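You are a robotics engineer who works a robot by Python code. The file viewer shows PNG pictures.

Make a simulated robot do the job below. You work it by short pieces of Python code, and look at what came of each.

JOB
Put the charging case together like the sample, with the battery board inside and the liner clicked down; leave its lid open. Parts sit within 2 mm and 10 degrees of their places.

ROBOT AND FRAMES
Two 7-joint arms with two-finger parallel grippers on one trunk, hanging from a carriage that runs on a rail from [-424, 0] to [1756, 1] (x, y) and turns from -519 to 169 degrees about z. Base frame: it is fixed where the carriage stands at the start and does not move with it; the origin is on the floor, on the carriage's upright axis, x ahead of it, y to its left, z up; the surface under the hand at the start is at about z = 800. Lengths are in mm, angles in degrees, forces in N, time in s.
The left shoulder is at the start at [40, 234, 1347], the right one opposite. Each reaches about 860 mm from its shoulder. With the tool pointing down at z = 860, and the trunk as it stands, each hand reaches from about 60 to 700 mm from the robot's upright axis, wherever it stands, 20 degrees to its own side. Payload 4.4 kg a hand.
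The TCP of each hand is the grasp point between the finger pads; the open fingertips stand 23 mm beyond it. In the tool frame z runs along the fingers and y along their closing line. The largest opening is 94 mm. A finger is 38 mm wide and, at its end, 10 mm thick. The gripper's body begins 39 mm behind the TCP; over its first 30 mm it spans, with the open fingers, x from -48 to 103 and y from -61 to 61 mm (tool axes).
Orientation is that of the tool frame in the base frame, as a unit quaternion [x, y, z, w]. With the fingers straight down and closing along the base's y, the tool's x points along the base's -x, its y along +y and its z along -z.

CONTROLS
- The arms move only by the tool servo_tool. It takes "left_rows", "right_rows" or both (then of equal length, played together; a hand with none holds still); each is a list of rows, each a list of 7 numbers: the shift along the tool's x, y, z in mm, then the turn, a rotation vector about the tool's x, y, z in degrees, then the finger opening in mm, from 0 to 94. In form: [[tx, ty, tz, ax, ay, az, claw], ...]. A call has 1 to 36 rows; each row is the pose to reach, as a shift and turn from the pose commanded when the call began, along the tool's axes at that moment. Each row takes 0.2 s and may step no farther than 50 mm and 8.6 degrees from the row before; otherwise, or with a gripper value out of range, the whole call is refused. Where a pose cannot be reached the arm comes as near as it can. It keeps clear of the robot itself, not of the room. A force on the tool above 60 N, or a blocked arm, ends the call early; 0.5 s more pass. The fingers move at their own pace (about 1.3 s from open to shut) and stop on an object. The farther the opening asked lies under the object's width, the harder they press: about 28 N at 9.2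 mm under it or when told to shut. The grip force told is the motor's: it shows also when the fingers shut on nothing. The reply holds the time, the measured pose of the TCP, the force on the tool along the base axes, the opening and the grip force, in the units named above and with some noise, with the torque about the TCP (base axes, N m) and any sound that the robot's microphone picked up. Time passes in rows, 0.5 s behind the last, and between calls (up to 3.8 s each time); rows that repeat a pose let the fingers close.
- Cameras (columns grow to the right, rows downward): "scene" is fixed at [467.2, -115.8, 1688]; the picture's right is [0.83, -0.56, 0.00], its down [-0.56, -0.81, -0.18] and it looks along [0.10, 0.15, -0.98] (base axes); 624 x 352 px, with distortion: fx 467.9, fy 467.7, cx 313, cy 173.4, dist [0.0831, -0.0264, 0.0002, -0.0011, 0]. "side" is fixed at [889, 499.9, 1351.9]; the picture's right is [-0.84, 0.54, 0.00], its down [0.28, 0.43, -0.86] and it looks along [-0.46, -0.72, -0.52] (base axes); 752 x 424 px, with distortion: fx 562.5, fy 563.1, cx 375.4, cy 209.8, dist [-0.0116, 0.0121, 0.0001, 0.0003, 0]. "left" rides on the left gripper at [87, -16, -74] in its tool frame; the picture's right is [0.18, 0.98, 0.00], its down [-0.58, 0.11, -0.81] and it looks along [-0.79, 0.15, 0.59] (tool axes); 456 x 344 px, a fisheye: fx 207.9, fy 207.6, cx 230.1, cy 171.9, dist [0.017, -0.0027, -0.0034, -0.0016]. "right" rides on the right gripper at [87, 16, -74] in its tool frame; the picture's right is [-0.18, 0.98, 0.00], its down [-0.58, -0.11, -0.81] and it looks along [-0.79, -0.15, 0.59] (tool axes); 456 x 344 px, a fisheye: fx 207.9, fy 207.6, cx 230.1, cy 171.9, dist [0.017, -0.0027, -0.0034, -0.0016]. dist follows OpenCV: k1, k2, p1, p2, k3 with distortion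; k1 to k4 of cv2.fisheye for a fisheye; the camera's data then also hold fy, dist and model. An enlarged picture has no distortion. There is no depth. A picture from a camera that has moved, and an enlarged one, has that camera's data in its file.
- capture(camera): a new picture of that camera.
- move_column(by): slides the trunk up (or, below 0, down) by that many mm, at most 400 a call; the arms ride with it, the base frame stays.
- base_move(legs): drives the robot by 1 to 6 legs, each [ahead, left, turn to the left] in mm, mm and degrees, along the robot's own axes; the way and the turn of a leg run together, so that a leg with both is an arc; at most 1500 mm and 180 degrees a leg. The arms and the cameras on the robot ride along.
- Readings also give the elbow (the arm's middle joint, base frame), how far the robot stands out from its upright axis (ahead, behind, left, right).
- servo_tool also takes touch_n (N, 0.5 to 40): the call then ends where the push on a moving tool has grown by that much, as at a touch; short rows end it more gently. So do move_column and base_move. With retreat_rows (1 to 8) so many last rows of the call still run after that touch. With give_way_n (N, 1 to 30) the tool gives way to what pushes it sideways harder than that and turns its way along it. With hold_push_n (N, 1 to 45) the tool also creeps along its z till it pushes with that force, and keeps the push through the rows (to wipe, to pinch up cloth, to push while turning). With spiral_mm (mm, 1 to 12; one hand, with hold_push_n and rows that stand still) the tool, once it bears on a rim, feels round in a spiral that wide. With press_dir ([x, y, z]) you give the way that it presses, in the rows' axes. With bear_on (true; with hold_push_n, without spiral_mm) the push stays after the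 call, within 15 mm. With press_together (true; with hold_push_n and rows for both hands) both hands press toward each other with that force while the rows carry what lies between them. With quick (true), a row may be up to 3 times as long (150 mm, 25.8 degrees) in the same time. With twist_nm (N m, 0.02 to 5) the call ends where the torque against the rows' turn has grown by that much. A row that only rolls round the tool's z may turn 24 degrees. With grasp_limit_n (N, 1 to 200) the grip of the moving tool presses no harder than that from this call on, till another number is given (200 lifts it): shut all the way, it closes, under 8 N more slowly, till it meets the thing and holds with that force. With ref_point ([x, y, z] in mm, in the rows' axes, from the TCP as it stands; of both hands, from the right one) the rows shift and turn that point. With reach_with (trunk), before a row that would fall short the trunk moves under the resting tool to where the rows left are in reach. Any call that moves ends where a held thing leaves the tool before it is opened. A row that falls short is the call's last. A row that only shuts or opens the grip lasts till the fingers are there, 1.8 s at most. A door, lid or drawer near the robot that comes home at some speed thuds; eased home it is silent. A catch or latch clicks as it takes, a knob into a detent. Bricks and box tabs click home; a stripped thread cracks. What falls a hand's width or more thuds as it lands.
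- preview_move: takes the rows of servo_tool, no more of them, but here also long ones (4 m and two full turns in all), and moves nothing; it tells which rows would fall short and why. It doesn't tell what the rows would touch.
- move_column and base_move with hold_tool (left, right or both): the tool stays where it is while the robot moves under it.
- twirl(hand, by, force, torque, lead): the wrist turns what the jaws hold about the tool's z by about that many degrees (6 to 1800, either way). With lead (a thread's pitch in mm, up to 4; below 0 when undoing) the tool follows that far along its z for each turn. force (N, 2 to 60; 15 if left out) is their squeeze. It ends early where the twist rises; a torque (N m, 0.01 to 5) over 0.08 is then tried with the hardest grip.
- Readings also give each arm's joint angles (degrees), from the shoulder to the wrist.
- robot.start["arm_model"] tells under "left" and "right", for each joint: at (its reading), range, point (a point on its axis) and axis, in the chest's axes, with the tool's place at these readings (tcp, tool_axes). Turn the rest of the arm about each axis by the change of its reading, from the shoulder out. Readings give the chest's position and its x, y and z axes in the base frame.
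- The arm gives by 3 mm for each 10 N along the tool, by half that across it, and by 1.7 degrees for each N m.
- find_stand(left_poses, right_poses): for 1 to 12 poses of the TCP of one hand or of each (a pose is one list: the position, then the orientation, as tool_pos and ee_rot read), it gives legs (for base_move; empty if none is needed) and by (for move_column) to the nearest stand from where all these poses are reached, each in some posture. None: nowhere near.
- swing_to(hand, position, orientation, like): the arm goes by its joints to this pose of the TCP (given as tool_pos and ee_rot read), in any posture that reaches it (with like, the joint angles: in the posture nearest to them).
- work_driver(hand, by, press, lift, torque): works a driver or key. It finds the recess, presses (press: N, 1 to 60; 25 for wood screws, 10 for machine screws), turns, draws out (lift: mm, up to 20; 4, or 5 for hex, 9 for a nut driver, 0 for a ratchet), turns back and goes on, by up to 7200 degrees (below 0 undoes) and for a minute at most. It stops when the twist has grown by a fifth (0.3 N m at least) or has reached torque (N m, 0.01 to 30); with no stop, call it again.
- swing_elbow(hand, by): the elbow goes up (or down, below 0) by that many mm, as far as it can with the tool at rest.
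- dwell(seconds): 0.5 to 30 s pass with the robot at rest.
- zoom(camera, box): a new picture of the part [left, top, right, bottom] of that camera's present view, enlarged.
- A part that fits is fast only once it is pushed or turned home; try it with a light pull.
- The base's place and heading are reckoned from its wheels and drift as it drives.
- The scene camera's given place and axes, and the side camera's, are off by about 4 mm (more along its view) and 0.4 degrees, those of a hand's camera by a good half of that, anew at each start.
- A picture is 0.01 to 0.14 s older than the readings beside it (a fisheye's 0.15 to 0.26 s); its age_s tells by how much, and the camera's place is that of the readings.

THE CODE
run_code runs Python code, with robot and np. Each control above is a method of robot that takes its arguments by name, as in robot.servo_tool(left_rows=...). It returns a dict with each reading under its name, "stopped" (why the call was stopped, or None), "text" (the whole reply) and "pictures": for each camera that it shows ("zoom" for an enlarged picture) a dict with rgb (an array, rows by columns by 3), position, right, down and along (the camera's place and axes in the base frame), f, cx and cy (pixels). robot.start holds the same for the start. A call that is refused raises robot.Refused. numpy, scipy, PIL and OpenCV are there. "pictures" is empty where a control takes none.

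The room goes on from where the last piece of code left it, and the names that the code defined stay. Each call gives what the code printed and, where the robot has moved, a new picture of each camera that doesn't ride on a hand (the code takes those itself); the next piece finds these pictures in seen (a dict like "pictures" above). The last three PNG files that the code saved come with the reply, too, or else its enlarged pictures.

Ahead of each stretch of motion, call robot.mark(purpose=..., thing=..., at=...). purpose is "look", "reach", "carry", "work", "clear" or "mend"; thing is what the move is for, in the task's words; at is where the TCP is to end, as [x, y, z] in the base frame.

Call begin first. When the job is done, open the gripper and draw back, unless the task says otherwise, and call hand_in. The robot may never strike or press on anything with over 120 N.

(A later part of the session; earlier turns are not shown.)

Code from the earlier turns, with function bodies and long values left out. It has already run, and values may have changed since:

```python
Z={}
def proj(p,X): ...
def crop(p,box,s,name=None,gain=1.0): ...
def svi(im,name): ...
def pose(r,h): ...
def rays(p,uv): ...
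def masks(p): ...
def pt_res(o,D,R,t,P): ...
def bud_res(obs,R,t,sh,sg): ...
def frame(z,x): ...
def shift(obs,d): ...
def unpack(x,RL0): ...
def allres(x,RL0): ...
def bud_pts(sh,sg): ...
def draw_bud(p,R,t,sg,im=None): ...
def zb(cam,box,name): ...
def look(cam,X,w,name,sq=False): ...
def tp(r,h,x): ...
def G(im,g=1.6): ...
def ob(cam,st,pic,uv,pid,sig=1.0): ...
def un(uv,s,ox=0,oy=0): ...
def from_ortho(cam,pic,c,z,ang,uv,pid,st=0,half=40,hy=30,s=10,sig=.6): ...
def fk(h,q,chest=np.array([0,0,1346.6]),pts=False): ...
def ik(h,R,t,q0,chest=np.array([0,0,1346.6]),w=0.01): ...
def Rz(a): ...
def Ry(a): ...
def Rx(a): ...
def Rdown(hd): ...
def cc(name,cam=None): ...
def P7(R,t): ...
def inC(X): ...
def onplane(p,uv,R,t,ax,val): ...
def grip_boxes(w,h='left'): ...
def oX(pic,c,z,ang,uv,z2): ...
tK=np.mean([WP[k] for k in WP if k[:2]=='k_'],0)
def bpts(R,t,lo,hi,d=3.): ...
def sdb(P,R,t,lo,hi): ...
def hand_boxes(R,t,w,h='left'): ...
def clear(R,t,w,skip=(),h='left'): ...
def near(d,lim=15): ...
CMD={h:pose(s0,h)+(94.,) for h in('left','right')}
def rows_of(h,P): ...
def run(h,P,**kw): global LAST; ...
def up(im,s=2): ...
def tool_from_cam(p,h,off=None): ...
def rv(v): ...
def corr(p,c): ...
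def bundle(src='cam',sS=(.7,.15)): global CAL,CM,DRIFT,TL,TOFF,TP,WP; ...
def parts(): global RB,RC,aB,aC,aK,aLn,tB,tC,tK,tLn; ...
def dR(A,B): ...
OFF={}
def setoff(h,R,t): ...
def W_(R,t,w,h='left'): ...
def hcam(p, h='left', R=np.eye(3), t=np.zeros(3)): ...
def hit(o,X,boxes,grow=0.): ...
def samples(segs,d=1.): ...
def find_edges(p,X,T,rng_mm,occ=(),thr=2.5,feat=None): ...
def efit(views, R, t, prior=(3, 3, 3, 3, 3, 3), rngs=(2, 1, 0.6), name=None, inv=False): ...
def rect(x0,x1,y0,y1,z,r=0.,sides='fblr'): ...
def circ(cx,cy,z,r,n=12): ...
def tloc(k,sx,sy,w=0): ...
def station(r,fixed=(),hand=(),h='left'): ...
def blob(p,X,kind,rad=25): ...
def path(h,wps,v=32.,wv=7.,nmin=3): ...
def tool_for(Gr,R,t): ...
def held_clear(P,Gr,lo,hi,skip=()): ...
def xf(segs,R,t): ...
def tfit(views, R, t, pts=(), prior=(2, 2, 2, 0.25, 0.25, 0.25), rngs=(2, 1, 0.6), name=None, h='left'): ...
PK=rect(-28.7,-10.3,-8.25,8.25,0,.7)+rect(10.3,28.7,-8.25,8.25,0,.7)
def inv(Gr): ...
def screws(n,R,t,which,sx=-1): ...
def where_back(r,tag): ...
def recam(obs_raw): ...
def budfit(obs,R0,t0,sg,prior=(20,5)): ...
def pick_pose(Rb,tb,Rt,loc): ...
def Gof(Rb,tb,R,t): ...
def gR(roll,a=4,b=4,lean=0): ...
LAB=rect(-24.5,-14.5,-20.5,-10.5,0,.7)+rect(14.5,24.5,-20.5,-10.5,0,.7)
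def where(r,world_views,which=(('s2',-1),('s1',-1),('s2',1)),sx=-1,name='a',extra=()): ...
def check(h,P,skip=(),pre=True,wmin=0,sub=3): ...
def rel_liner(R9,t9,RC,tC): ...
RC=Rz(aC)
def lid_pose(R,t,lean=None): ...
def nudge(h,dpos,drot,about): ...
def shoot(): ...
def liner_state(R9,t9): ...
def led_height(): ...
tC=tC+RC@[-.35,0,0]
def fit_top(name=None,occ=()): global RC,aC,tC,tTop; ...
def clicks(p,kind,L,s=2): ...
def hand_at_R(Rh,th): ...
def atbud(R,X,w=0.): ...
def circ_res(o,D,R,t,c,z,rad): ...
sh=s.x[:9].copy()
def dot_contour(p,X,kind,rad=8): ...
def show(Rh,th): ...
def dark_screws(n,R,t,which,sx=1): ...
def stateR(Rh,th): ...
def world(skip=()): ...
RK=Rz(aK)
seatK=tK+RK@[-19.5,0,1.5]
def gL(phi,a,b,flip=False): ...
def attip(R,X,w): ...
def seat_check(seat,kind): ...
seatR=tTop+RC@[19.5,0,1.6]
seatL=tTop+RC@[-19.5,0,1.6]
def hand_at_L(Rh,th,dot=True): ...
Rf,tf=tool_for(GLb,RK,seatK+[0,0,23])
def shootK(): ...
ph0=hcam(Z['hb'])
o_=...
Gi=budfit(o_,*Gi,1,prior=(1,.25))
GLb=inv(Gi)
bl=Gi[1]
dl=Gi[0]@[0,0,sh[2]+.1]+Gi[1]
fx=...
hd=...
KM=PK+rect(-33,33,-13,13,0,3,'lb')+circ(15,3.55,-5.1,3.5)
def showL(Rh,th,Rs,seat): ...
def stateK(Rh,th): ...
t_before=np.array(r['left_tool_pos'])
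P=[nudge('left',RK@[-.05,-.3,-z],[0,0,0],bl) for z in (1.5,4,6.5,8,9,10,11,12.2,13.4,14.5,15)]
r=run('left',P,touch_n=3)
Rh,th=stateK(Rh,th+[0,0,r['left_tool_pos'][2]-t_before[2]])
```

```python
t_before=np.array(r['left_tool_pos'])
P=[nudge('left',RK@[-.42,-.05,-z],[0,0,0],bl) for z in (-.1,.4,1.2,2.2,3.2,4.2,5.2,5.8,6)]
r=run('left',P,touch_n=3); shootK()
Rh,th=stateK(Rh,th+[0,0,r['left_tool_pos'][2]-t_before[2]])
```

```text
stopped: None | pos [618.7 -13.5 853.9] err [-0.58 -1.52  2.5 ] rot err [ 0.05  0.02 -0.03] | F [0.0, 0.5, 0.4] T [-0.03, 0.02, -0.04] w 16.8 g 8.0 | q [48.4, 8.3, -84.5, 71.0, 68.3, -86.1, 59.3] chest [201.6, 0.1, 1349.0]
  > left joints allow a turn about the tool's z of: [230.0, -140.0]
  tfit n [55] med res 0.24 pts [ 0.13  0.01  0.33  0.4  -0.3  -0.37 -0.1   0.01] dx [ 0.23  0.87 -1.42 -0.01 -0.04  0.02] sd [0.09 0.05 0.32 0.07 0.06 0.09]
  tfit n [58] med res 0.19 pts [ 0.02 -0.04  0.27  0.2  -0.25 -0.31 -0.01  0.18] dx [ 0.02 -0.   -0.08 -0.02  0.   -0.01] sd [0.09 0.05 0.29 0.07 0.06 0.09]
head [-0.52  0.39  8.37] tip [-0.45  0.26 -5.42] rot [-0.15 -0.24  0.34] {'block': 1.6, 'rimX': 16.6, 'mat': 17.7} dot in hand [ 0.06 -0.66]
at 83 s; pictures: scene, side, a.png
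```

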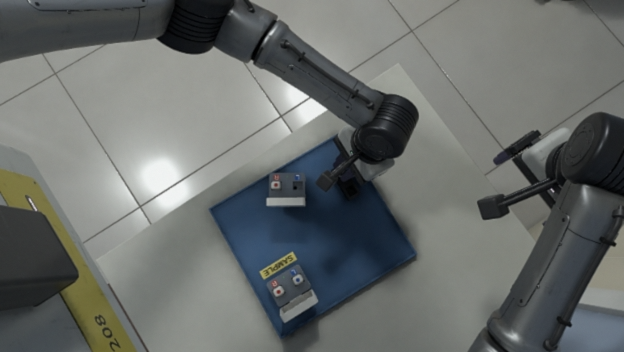

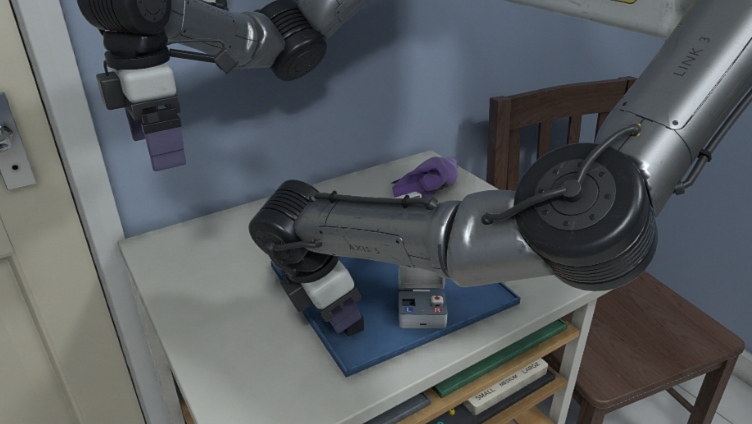

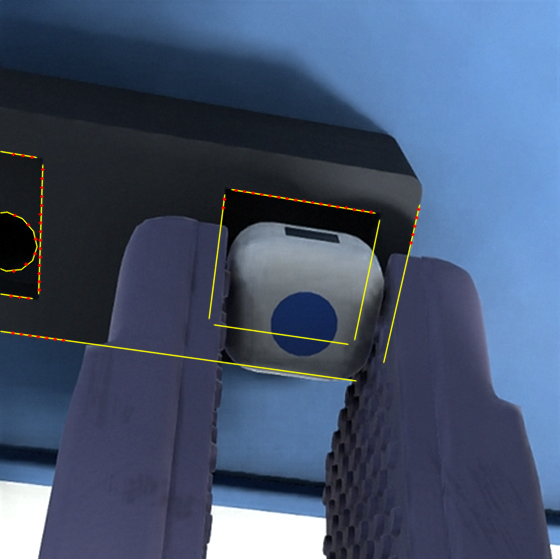

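```python
a=nudge('left',RK@[.25,-.2,-1.2],[0,0,0],bl)
r=run('left',[a,a[:2]+(24.,)]); shootK()
Rh,th=tfit([('hb',xf(KM[4:],RK,tK),hand_boxes(Rh,th,25)[:-1]+[(RK,seatK,(-9,-8,-6),(9,8,7))])],Rh,th-[0,0,1.2],screws('sb',Rh,th,(('s2',1),('s1',1),('s1',-1),('s2',-1)),1),rngs=(1.5,1,.6))
svi(draw_bud(crop(hcam(Z['hb'],'left',Rh,th),(0,0,456,456),2,gain=1.6),RK,seatK,1),'a')
```

```text
stopped: None | pos [620.  -12.5 851.5] err [ 0.94 -0.28  1.3 ] rot err [ 0.05  0.02 -0.03] | F [0.8, 0.6, 0.2] T [0.01, 0.0, -0.02] w 23.7 g 0.0 | q [48.3, 8.2, -84.5, 70.8, 68.2, -86.1, 59.2] chest [201.7, 0.2, 1349.0]
  > left joints allow a turn about the tool's z of: [230.0, -140.0]
  tfit n [55] med res 0.99 pts [ 0.41  0.45  0.12  0.21  0.01 -0.26 -0.54 -0.26] dx [ 0.1   0.19  0.84  0.1   0.03 -0.03] sd [0.11 0.05 0.3  0.07 0.07 0.09]
at 83 s; pictures: scene, side, a.png
```

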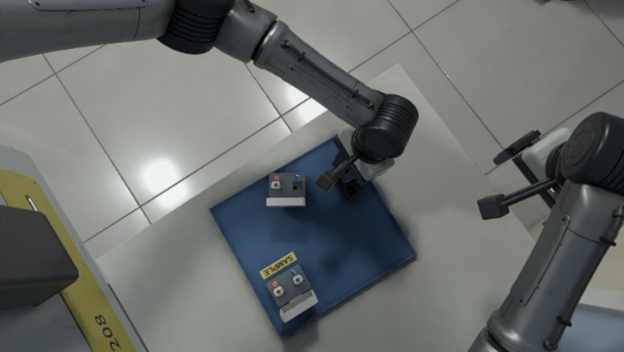

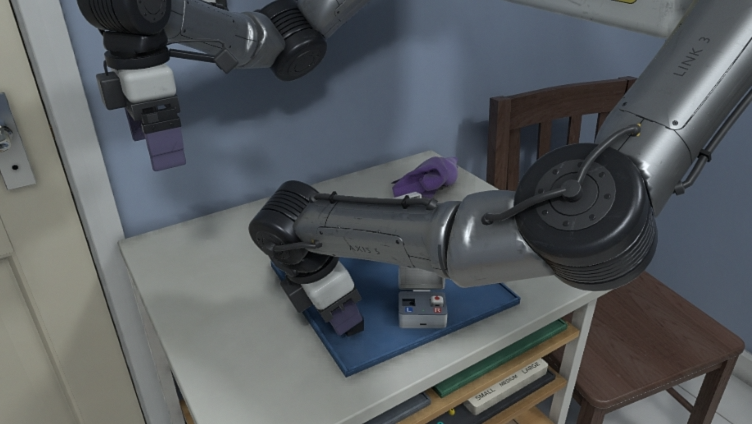

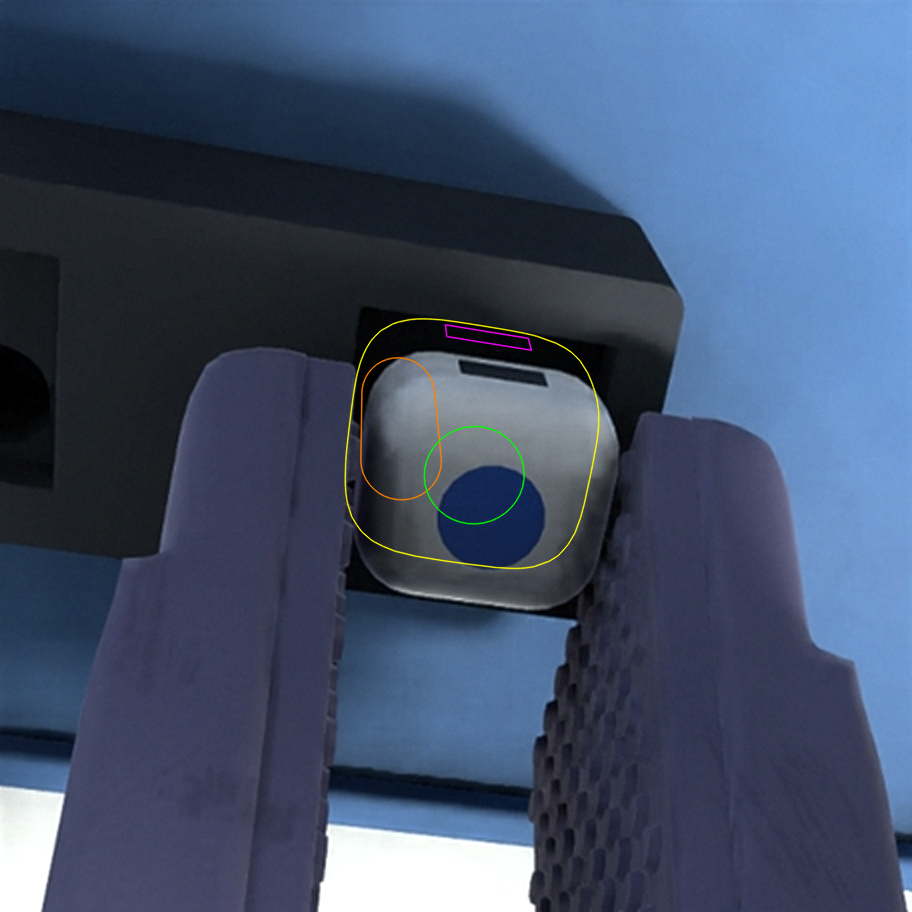

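```python
OFF['left']=(np.eye(3),CMD['left'][1]-th+[0,0,.5]); Rv=RK@Rdown(270); tv=seatK+[0,0,-1.5+23]
robot.mark(purpose='reach',thing='left earbud (L)',at=[float(x) for x in tv+[0,0,.8]])
R,t,_=CMD['left']; Rm=Rv@Ry(10)
P=path('left',[W_(Rm,seatK+[0,0,8.5]-Rm@[6.5,0,19.3],25),W_(Rv,tv+[0,0,2.5],24)],v=8,wv=6)
m=check('left',P)
r=run('left',P); shootK(); R,t=pose(r,'left')
svi(up(G(Z['hb']['rgb'],1.6)),'a'); svi(up(G(Z['dd']['rgb'],1.4)),'b'); svi(up(G(Z['sb']['rgb'],1.6),2.5),'c')
```

```text
7 rows; max step 5.0 clear {'block': -0.5, 'rimX': 16.1, 'mat': 16.1, 'table': 22.2}
every row is in reach
stopped: None | pos [600.3 -13.5 854.5] err [ 0.18 -1.76  1.77] rot err [-0.11  0.12 -0.2 ] | F [0.4, -0.3, 0.0] T [-0.01, 0.01, 0.01] w 23.9 g 0.1 | q [46.7, 13.7, -89.3, 87.9, 47.9, -79.7, 74.4] chest [201.6, 0.1, 1349.0]
  > left joints allow a turn about the tool's z of: [270.0, -140.0]
at 85 s; pictures: scene, side, a.png, b.png, c.png
```

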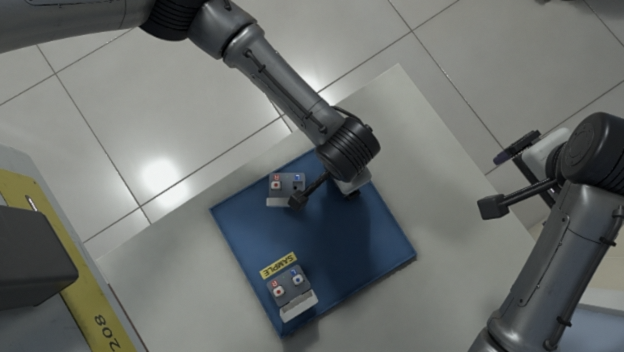

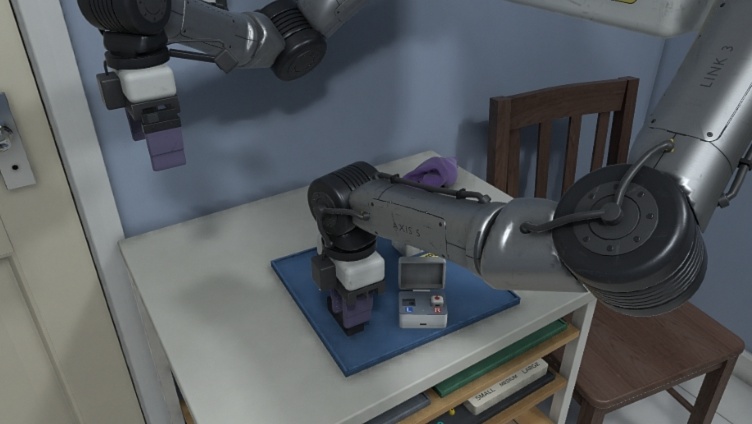

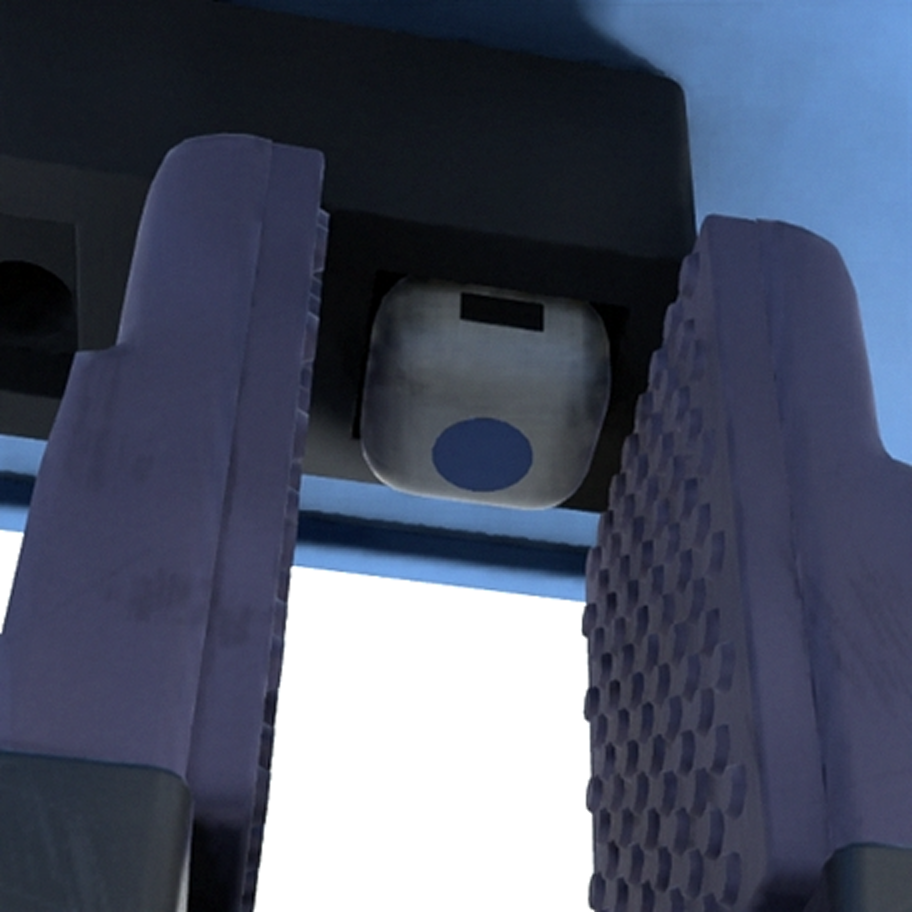

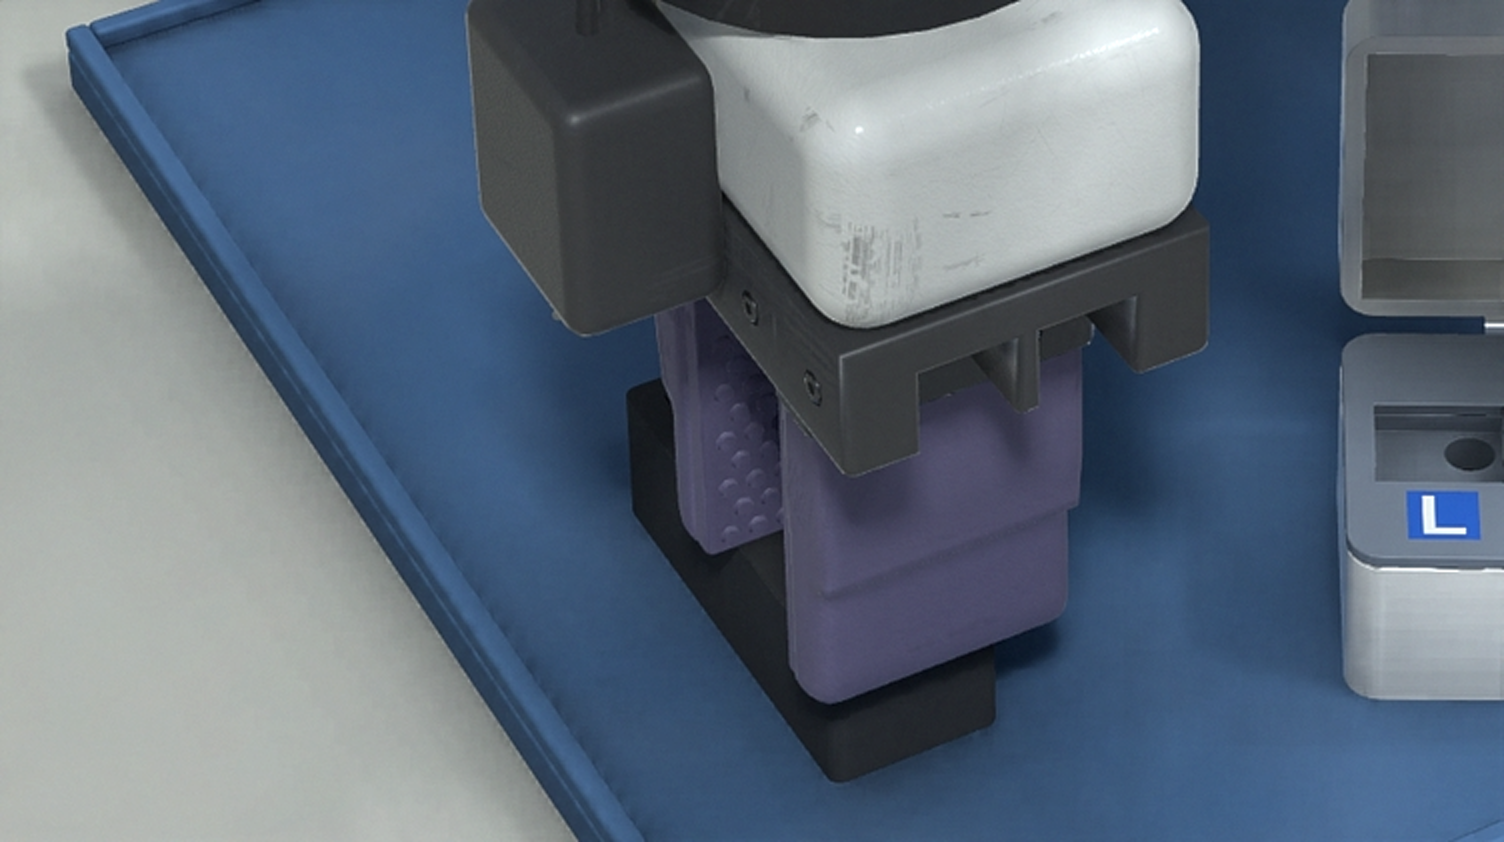

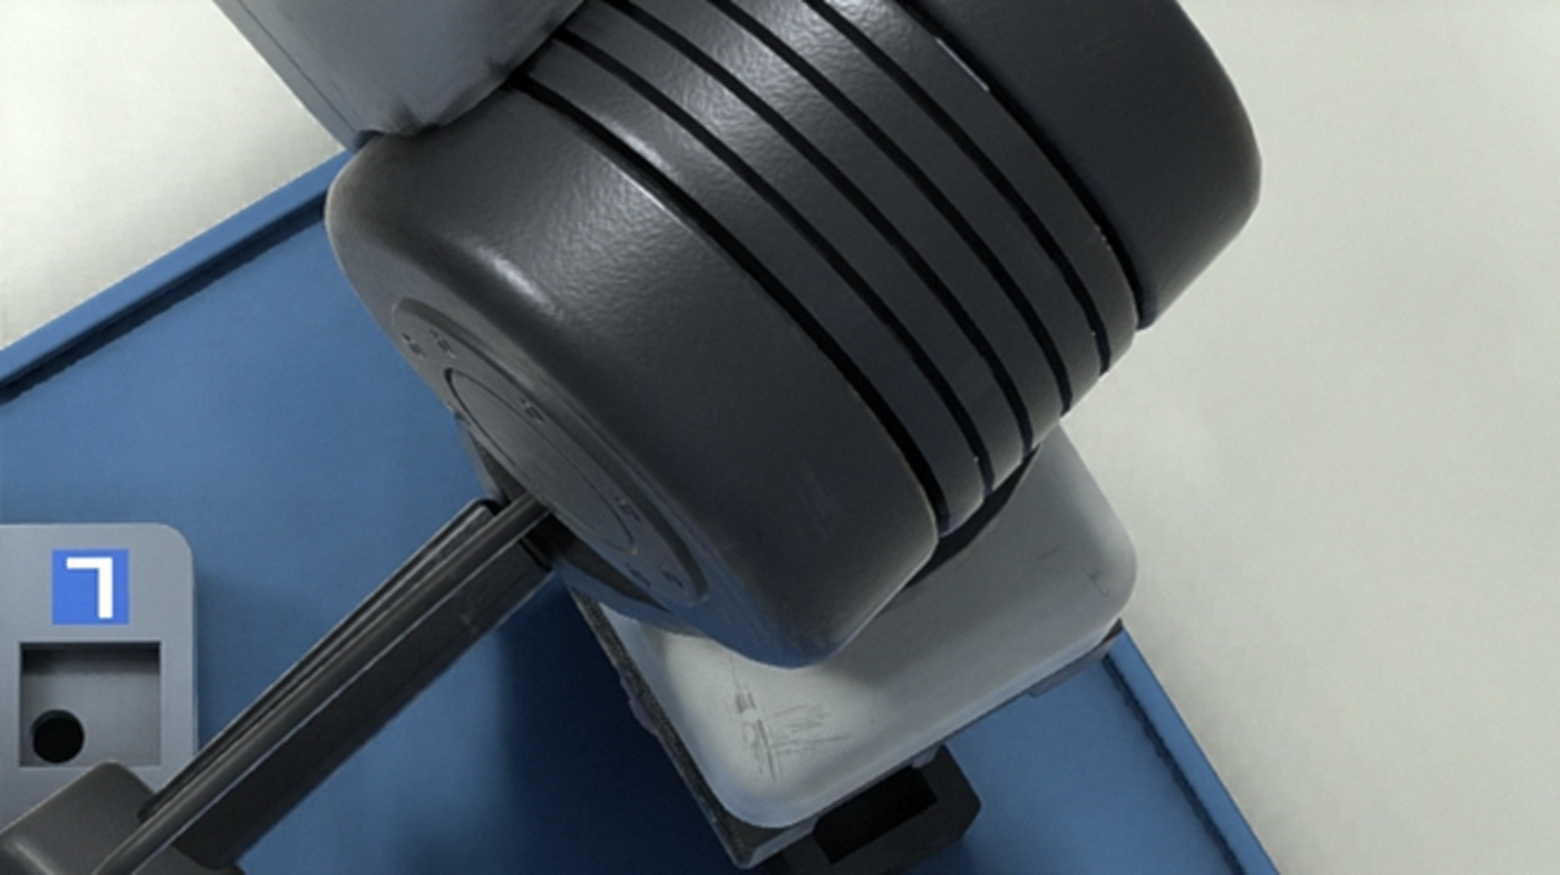

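```python
fx=[('dd',un(uv,2),tloc(k,-1,sy,23.9)) for k,sy,uv in [('s1',1,(750,308)),('s2',1,(813,386)),('pad',-1,(713,554))]]
hd=[('hb',un(uv,2),tK+RK@X) for uv,X in [((629,308),[-28.7,-8.25,0]),((376,269),[-10.3,-8.25,0]),((353,438),[-10.3,8.25,0]),((75,223),[10.3,-8.25,0])]]
Rh,th=station(r,fx,hd); ph=hcam(Z['hb'],'left',Rh,th)
o_=[clicks(ph,'head',[(372,330),(364,400),(362,450),(380,481),(430,497),(500,506),(550,507),(580,482),(602,425),(610,370),(603,325)]),clicks(ph,'win',[(543,332),(460,319),(461,292),(543,304)]),('dot',rays(ph,dot_contour(ph,seatK+[0,0,6.6],'b')))]
Rb_,tb_=budfit(o_,RK,seatK,1,prior=(2,.25)); print('bud in stand',RK.T@(tb_-seatK),RK.T@dR(Rb_,RK),'tool off',RK.T@(th-tv),RK.T@dR(Rh,Rv),'true-cmd',th-CMD['left'][1])
d=np.r_[tb_[:2],tv[2]+.7]-th; print(d); assert np.abs(d).max()<3.5
a=nudge('left',d,[0,0,0],[0,0,0])
r=run('left',[a[:2]+(20.8,),a[:2]+(0.,)],grasp_limit_n=7.8); shootK()
svi(up(G(Z['hb']['rgb'],1.6)),'a'); svi(up(G(Z['dd']['rgb'],1.4)),'b')
```

```text
true-read [ 0.41  0.94 -1.02 -0.45 -0.01  0.45] res [-1.14 -1.54 -0.81  0.2  -5.53 -3.82 -0.76  2.17 -1.48  1.21 -3.11  0.61 -0.16  0.21]
  budfit rms 0.045 dx [-0.33  0.21  0.32 -0.02  0.17 -0.05] sd [0.67 0.74 0.68 0.18 0.06 0.17]
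bud in stand [-0.16 -0.03 -0.05] [-0.19 -0.35  0.32] tool off [ 0.58 -0.36  1.97] [-0.08 -0.57  0.25] true-cmd [ 0.59 -0.82  0.75]
[ 0.38  0.73 -1.27]
stopped: None | pos [600.3 -12.9 853. ] err [-0.2  -1.88  1.54] rot err [-0.11  0.12 -0.2 ] | F [0.1, 0.0, -0.3] T [-0.02, 0.02, -0.02] w 17.0 g 6.8 | q [46.7, 13.7, -89.3, 87.8, 48.0, -79.7, 74.2] chest [201.6, 0.1, 1349.0]
  > left joints allow a turn about the tool's z of: [270.0, -140.0]
at 86 s; pictures: scene, side, a.png, b.png
```

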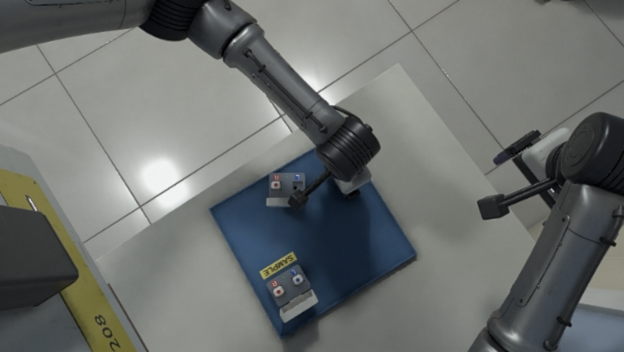

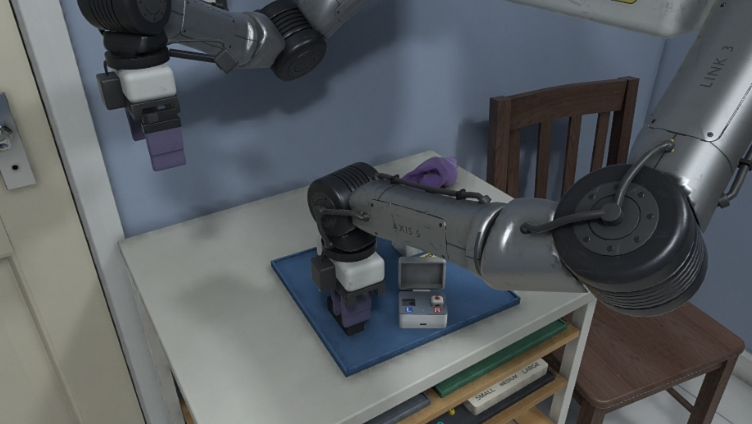

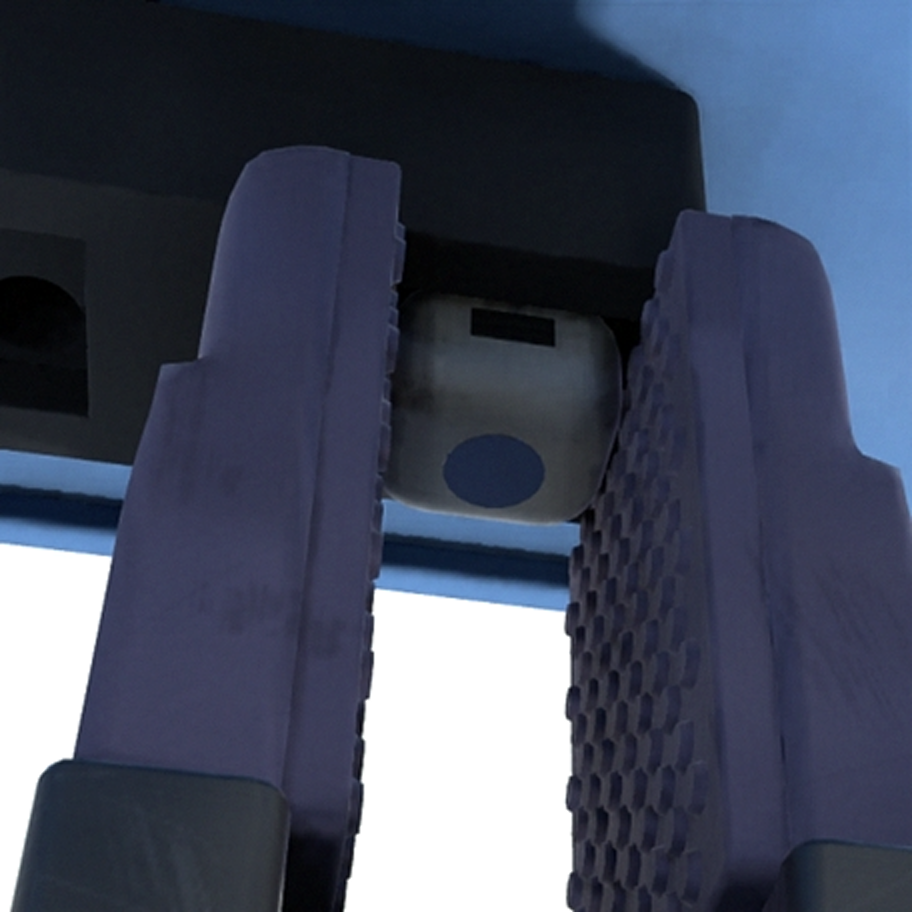

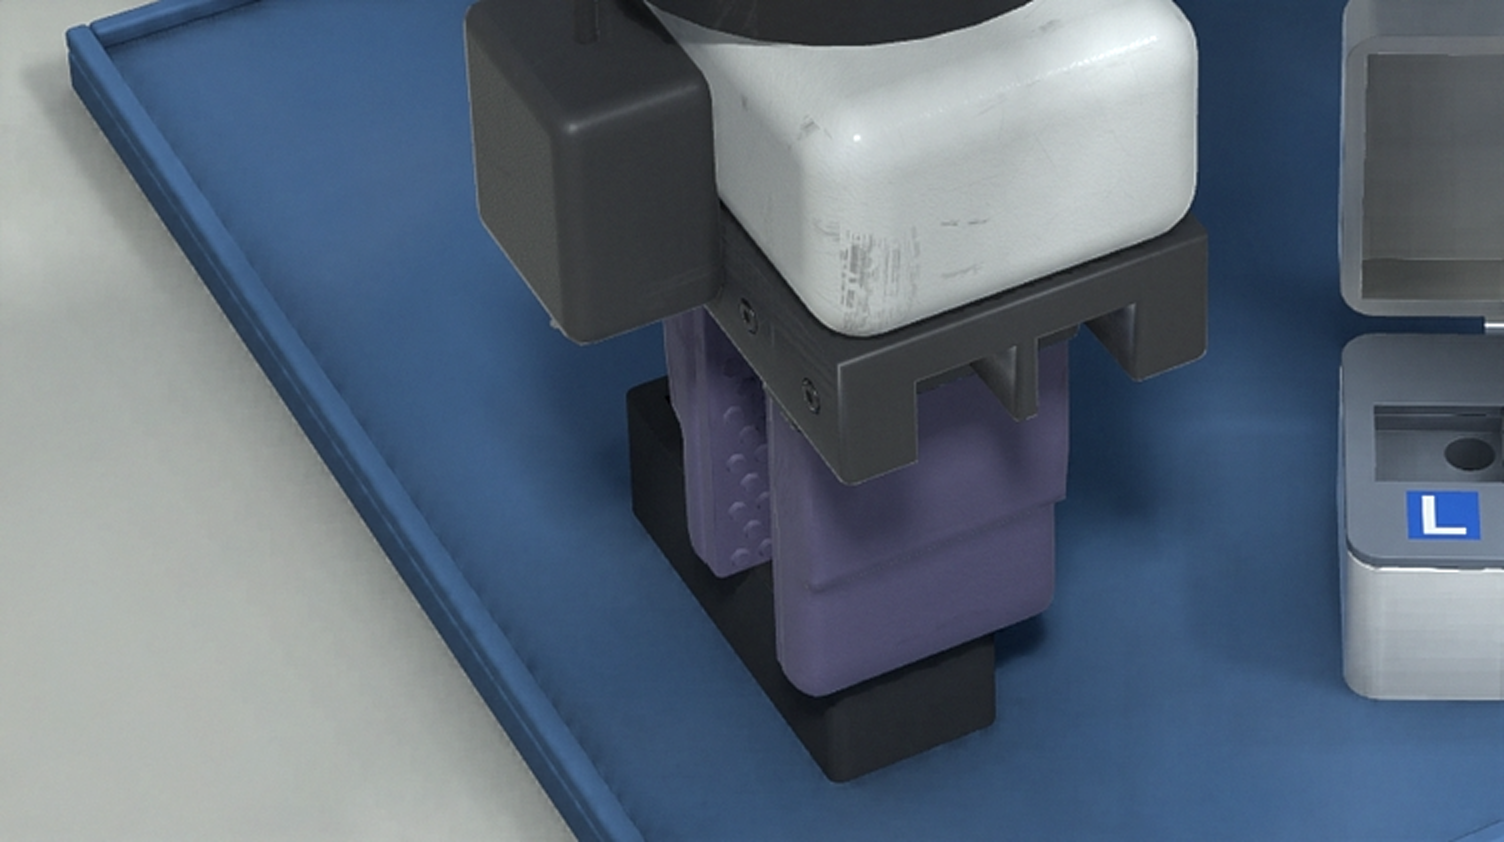

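```python
th=th+d; GLb=Gof(Rb_,tb_,Rv@rv(np.array([0,0,0.])),th); Gi=inv(GLb); bl=Gi[1]; dl=Gi[0]@[0,0,sh[2]+.1]+Gi[1]
Rf,tf=tool_for(GLb,RC,seatL+[0,0,22.5]); fr=RC@[0,-1,0]
robot.mark(purpose='carry',thing='left earbud (L)',at=[float(x) for x in tf-[0,0,22]])
r=run('left',[nudge('left',np.array([0,0,z]),[0,0,0],bl) for z in (1.5,4.5,9,14,20,25,27)],grasp_limit_n=10); shootK()
e=dot_contour(hcam(Z['hb']),dl,'b').mean(0)-proj(hcam(Z['hb']),dl)[0]; print('dot in hand',e)
Rk_,tk_=efit([(cc('dd'),rect(-33,33,-13,13,-21.8,3,'lb'),hand_boxes(*pose(r,'left'),18))],RK,tK,prior=(2,2,.01,.01,.01,2))
svi(up(G(Z['hb']['rgb'],1.6)),'a'); svi(up(G(Z['dd']['rgb'],1.4)),'b')
assert np.abs(e).max()<8 and np.linalg.norm(tk_-tK)<1.2 and r['left_width']>15.5
OFF['left']=(np.eye(3),np.array([1.2,-.3,.7]))
P=path('left',[atbud(Rdown(140),[583,8,862]),atbud(Rdown(80),[545,30,862]),W_(Rf,tf+fr*5+[0,0,2],0),W_(Rf,tf,0)],v=14,wv=8.2)
m=check('left',P,wmin=18); assert m['lid']>6
r=run('left',P)
def shootL(): look('left',seatL+RC@[6,-4,8],125,'hb',True); look('side',seatL+RC@[8,0,28],140,'dd'); look('scene',tC,104,'ss'); look('left',tK,90,'hk',True)
shootL(); svi(up(G(Z['hb']['rgb'],1.4)),'a'); svi(up(G(Z['dd']['rgb'],1.3)),'b'); svi(up(G(Z['ss']['rgb'],1.5)),'c')
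```

```text
stopped: None | pos [602.7 -11.8 879.6] err [ 2.2  -0.78  1.14] rot err [-0.11  0.12 -0.2 ] | F [0.6, -0.7, 0.1] T [-0.03, -0.01, 0.01] w 16.9 g 8.3 | q [48.8, 14.6, -89.0, 91.7, 49.7, -82.3, 76.0] chest [201.6, 0.1, 1349.2]
  > left joints allow a turn about the tool's z of: [270.0, -140.0]
dot in hand [-0.49  1.96]
  efit n [80] med res 0.11 dx [-0.09 -0.09 -0.   -0.   -0.    0.14] sd [0.07 0.03 0.01 0.01 0.01 0.11]
19 rows; max step 9.1 clear {'lid': 8.7, 'inR': 20.0, 'top': 23.9}
every row is in reach
stopped: None | pos [524.3  10.3 881.8] err [ 1.7  -1.41  1.79] rot err [ 0.1   0.17 -0.08] | F [0.0, 0.3, 0.1] T [0.02, 0.05, 0.0] w 16.9 g 8.1 | q [63.7, 15.7, -115.0, 106.2, 54.3, -69.2, -21.2] chest [201.6, 0.1, 1349.0]
  > left joints allow a turn about the tool's z of: [170.0, -270.0]
at 92 s; pictures: scene, side, a.png, b.png, c.png
```

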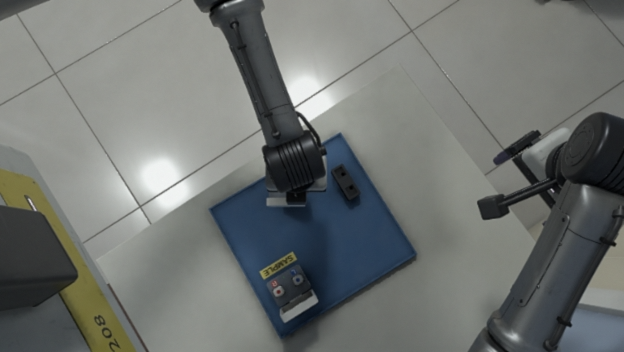

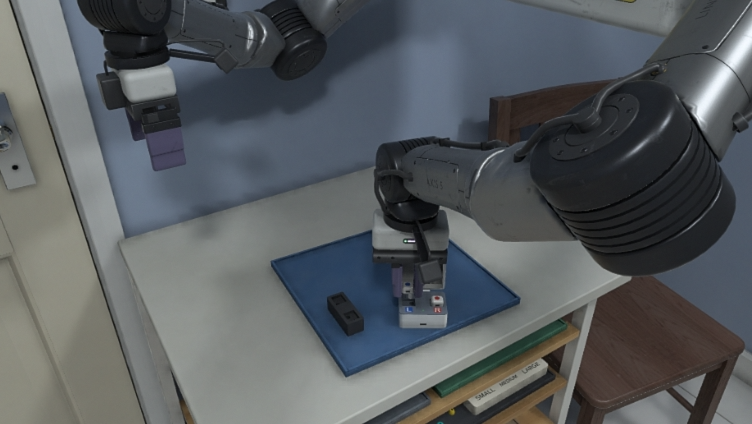

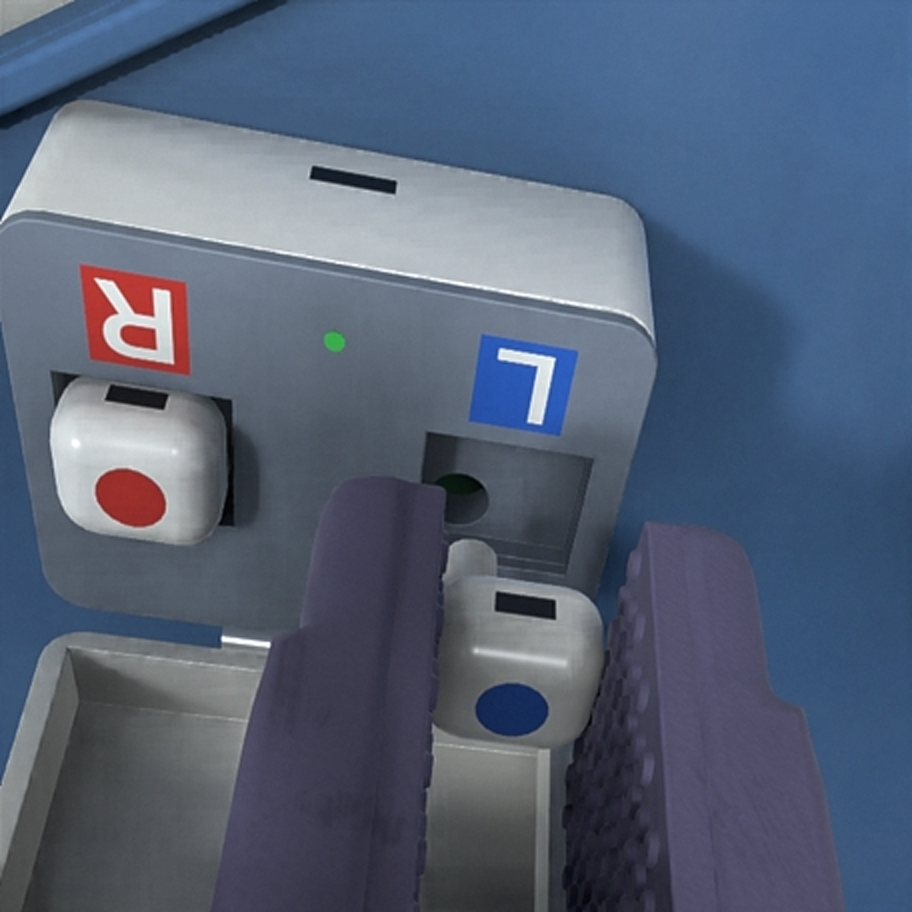

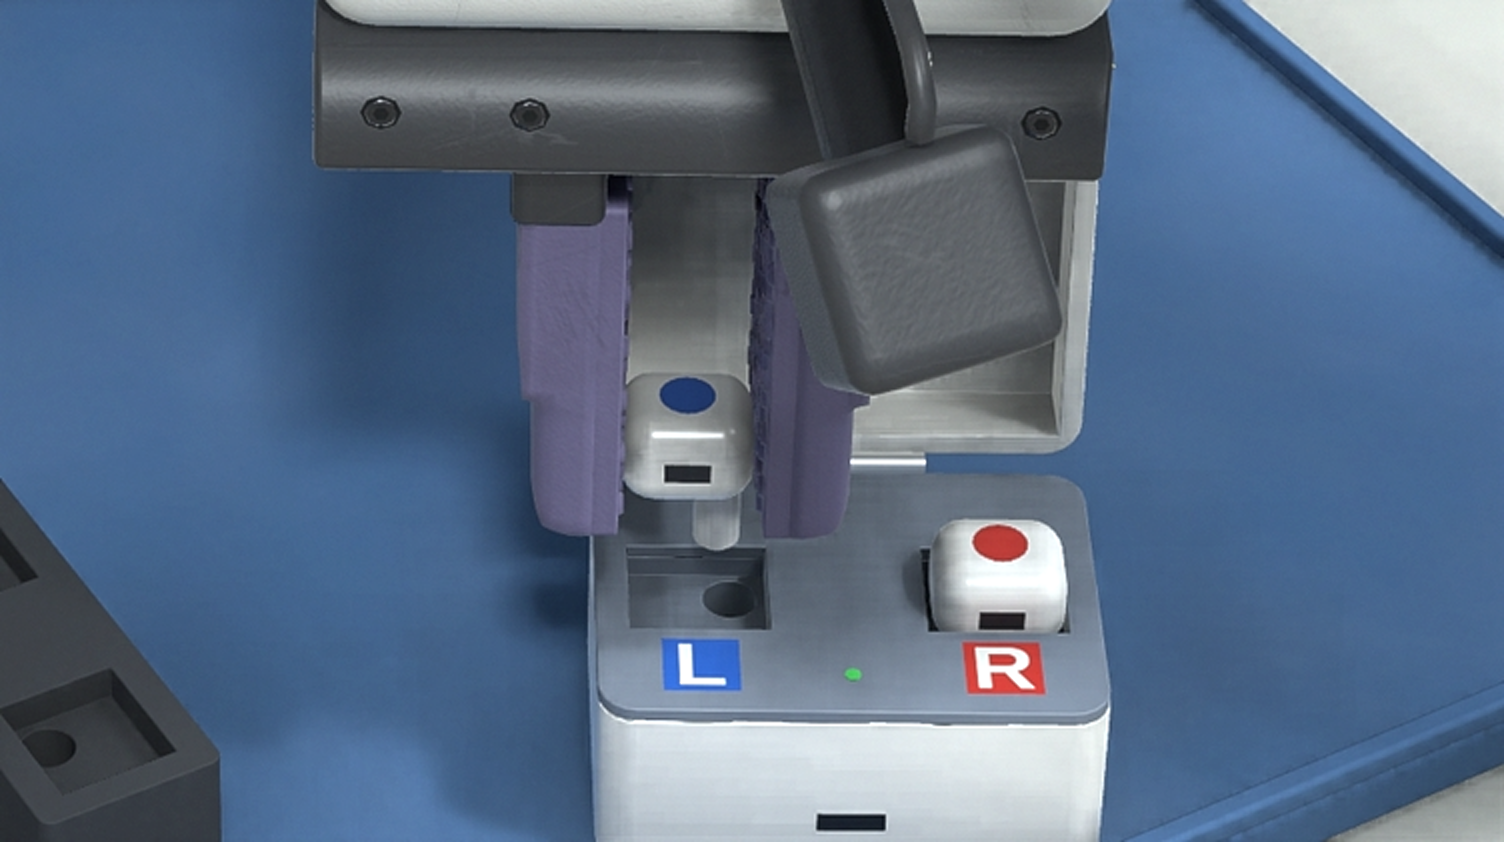

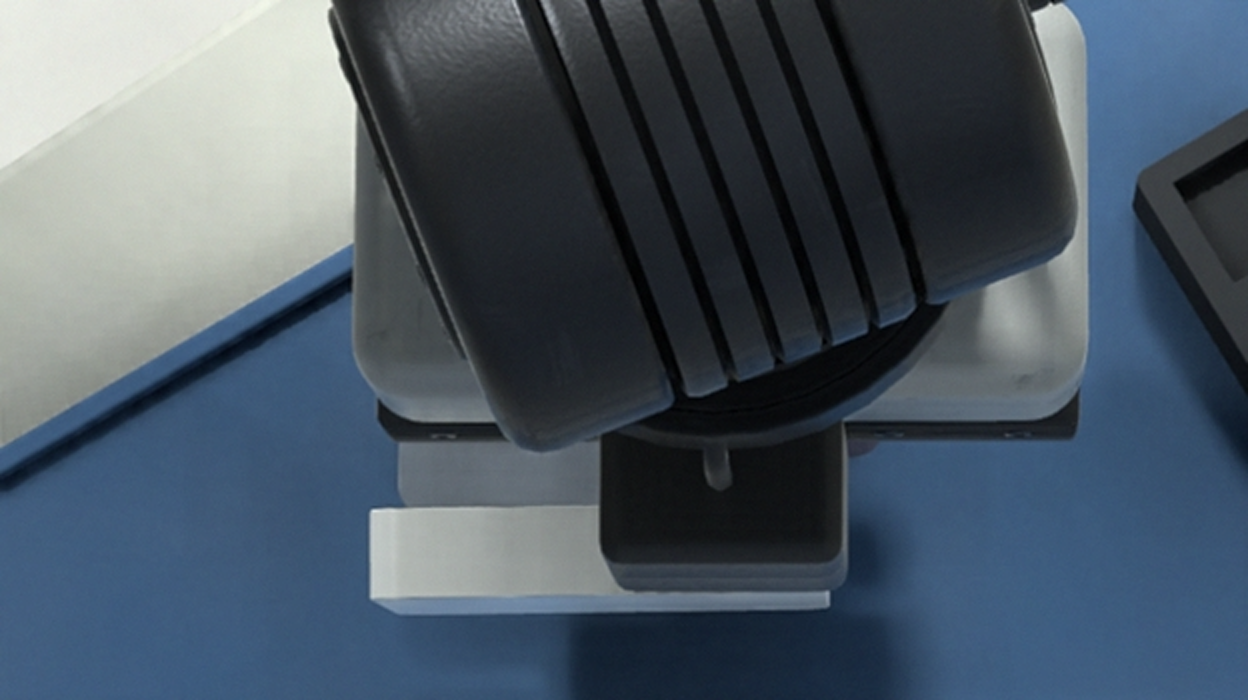

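```python
fx=[('dd',un(uv,2),tloc(k,1,sy)) for k,sy,uv in [('s2',1,(380.5,112)),('s1',1,(529.5,114.5)),('s2',-1,(1042,122.5))]]+[('ss',un(uv,2),tloc(k,-1,sy)) for k,sy,uv in [('s2',1,(1018,434)),('s1',1,(888,435)),('s2',-1,(443,436))]]
hd=[('hb',un(uv,2),tTop+RC@X) for uv,X in [((334.5,341.5),[0,-17,.1]),((80,265),[24.5,-20.5,.1]),((578,350),[-24.5,-20.5,.1]),((594,457),[-28.7,-8.25,0]),((427,433),[-10.3,-8.25,0])]]
Rh,th=station(r,fx,hd)
def handC(Rh,th,extra=()):
    for rg in [(1.2,.8),(.5,.35)]:
        occ=hand_boxes(Rh,th,18)[:-1]+[(Rh@Gi[0],th+Rh@Gi[1],(-9,-8,-20),(9,8,6)),(RC,seatR,(-9,-8,-2),(9,8,7))]
        Rh,th=tfit([('hb',xf(PK+LAB,RC,tTop),occ),('hk',xf(PK,RK,tK),occ)],Rh,th,screws('dd',Rh,th,(('s2',1),('s1',1),('s2',-1)),1)+list(extra),rngs=rg)
    return Rh,th
Rh,th=handC(Rh,th,fx[3:]); showL(Rh,th,RC,seatL)
ph=hcam(Z['hb'],'left',Rh,th); pd_=cc('dd'); X=th+Rh@dl
o_=[clicks(ph,'head',[(520,582),(570,589),(595,605),(603,640),(590,720),(560,746),(500,743),(455,735)]),clicks(ph,'win',[(554,620),(495,611),(496,591),(556,600)]),('dot',rays(ph,dot_contour(ph,X,'b'))),clicks(ph,'stem',[(497,570)]),clicks(ph,'end',[(453,543),(470,538),(488,545)]),
    clicks(pd_,'win',[(665,464),(711,465),(711,483),(665,482)]),('dot',rays(pd_,dot_contour(pd_,X,'b'))),clicks(pd_,'stem',[(692,510),(692,528),(739,510),(739,528)]),clicks(pd_,'end',[(700,545),(716,550),(732,545)]),clicks(pd_,'head',[(660,499),(640,494),(745,487),(660,373),(715,374)])]
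Rb_,tb_=budfit(o_,Rh@Gi[0],th+Rh@Gi[1],1,prior=(1.5,.3)); GLb=Gof(Rb_,tb_,Rh,th); Gi=inv(GLb); bl=Gi[1]; dl=Gi[0]@[0,0,sh[2]+.1]+Gi[1]; print(bl); showL(Rh,th,RC,seatL)
```

```text
true-read [-0.71  1.2  -1.19  0.28  0.17 -0.04] res [ 1.08  0.6   0.57  0.16 -1.15 -0.94 -0.66  0.45 -0.34 -0.23 -0.06 -0.85 -0.46 -0.34 -0.57 -0.77 -0.15 -0.03 -0.34  1.07 -0.33 -0.39]
  tfit n [81, 128] med res 0.31 pts [ 0.7   0.02  0.45 -0.02 -0.89 -0.27 -0.21  0.13  0.01 -0.24  0.29 -0.29] dx [ 0.18 -0.18 -0.12 -0.19 -0.18  0.06] sd [0.03 0.05 0.07 0.04 0.03 0.04]
  tfit n [70, 128] med res 0.25 pts [ 0.7   0.02  0.45  0.03 -0.8  -0.2  -0.17  0.16  0.05 -0.21  0.33 -0.26] dx [ 0.01 -0.01 -0.01 -0.   -0.   -0.  ] sd [0.03 0.05 0.07 0.04 0.03 0.04]
head [-2.28 -0.75 23.66] tip [-2.2  -0.88  9.88] rot [-0.06 -0.24 -0.06] {'lid': 9.1} dot in hand [-0.22  1.51]
  budfit rms 0.121 dx [-0.92  0.21  0.09 -0.11 -0.26  0.47] sd [0.28 0.23 0.42 0.1  0.15 0.18]
[-0.27  0.05 21.78]
head [-2.33 -0.48 24.13] tip [-2.37 -0.28 10.37] rot [0.82 0.09 0.03] {'lid': 9.1} dot in hand [-0.16 -0.84]
at 92 s; pictures: none, as the robot has not moved
```

```python
a=nudge('left',RC@[2.05,.45,-8],[0,0,0],bl)
r=run('left',path('left',[a],v=5)); shootL()
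Rh,th=handC(Rh,th+RC@[2.1,.45,-8]); showL(Rh,th,RC,seatL)
svi(np.hstack([draw_bud(crop(hcam(Z['hb'],'left',Rh,th),(150,150,350,400),3.2,gain=1.4),Rh@Gi[0],th+Rh@Gi[1],1),draw_bud(crop(cc('dd'),(270,190,430,350),5,gain=1.4),Rh@Gi[0],th+Rh@Gi[1],1)]),'a')
```

```text
stopped: None | pos [521.6  12.  873.7] err [ 0.95 -0.48  1.69] rot err [0.1  0.17 0.02] | F [-1.0, -0.6, -0.1] T [0.04, 0.04, 0.05] w 16.9 g 8.1 | q [62.8, 15.7, -115.4, 105.5, 53.4, -68.7, -21.0] chest [201.6, 0.1, 1349.0]
  > left joints allow a turn about the tool's z of: [170.0, -270.0]
  tfit n [64, 128] med res 0.3 pts [ 0.28 -0.38  0.08  0.01 -0.51 -0.01] dx [-0.53  0.04  0.97 -0.41  0.14 -0.03] sd [0.06 0.11 0.12 0.05 0.06 0.06]
  tfit n [80, 128] med res 0.26 pts [ 0.29 -0.17  0.04  0.04 -0.47 -0.11] dx [-0.02 -0.06  0.06 -0.07  0.05  0.05] sd [0.06 0.1  0.12 0.05 0.06 0.05]
head [ 0.17  0.49 17.16] tip [0.1  0.86 3.42] rot [1.33 0.21 0.06] {'lid': 7.8, 'inR': 14.5, 'top': 17.3, 'wallF': 19.6, 'wallL': 19.6, 'wallB': 20.0} dot in hand [-0.02 -0.66]
at 93 s; pictures: scene, side, a.png
```

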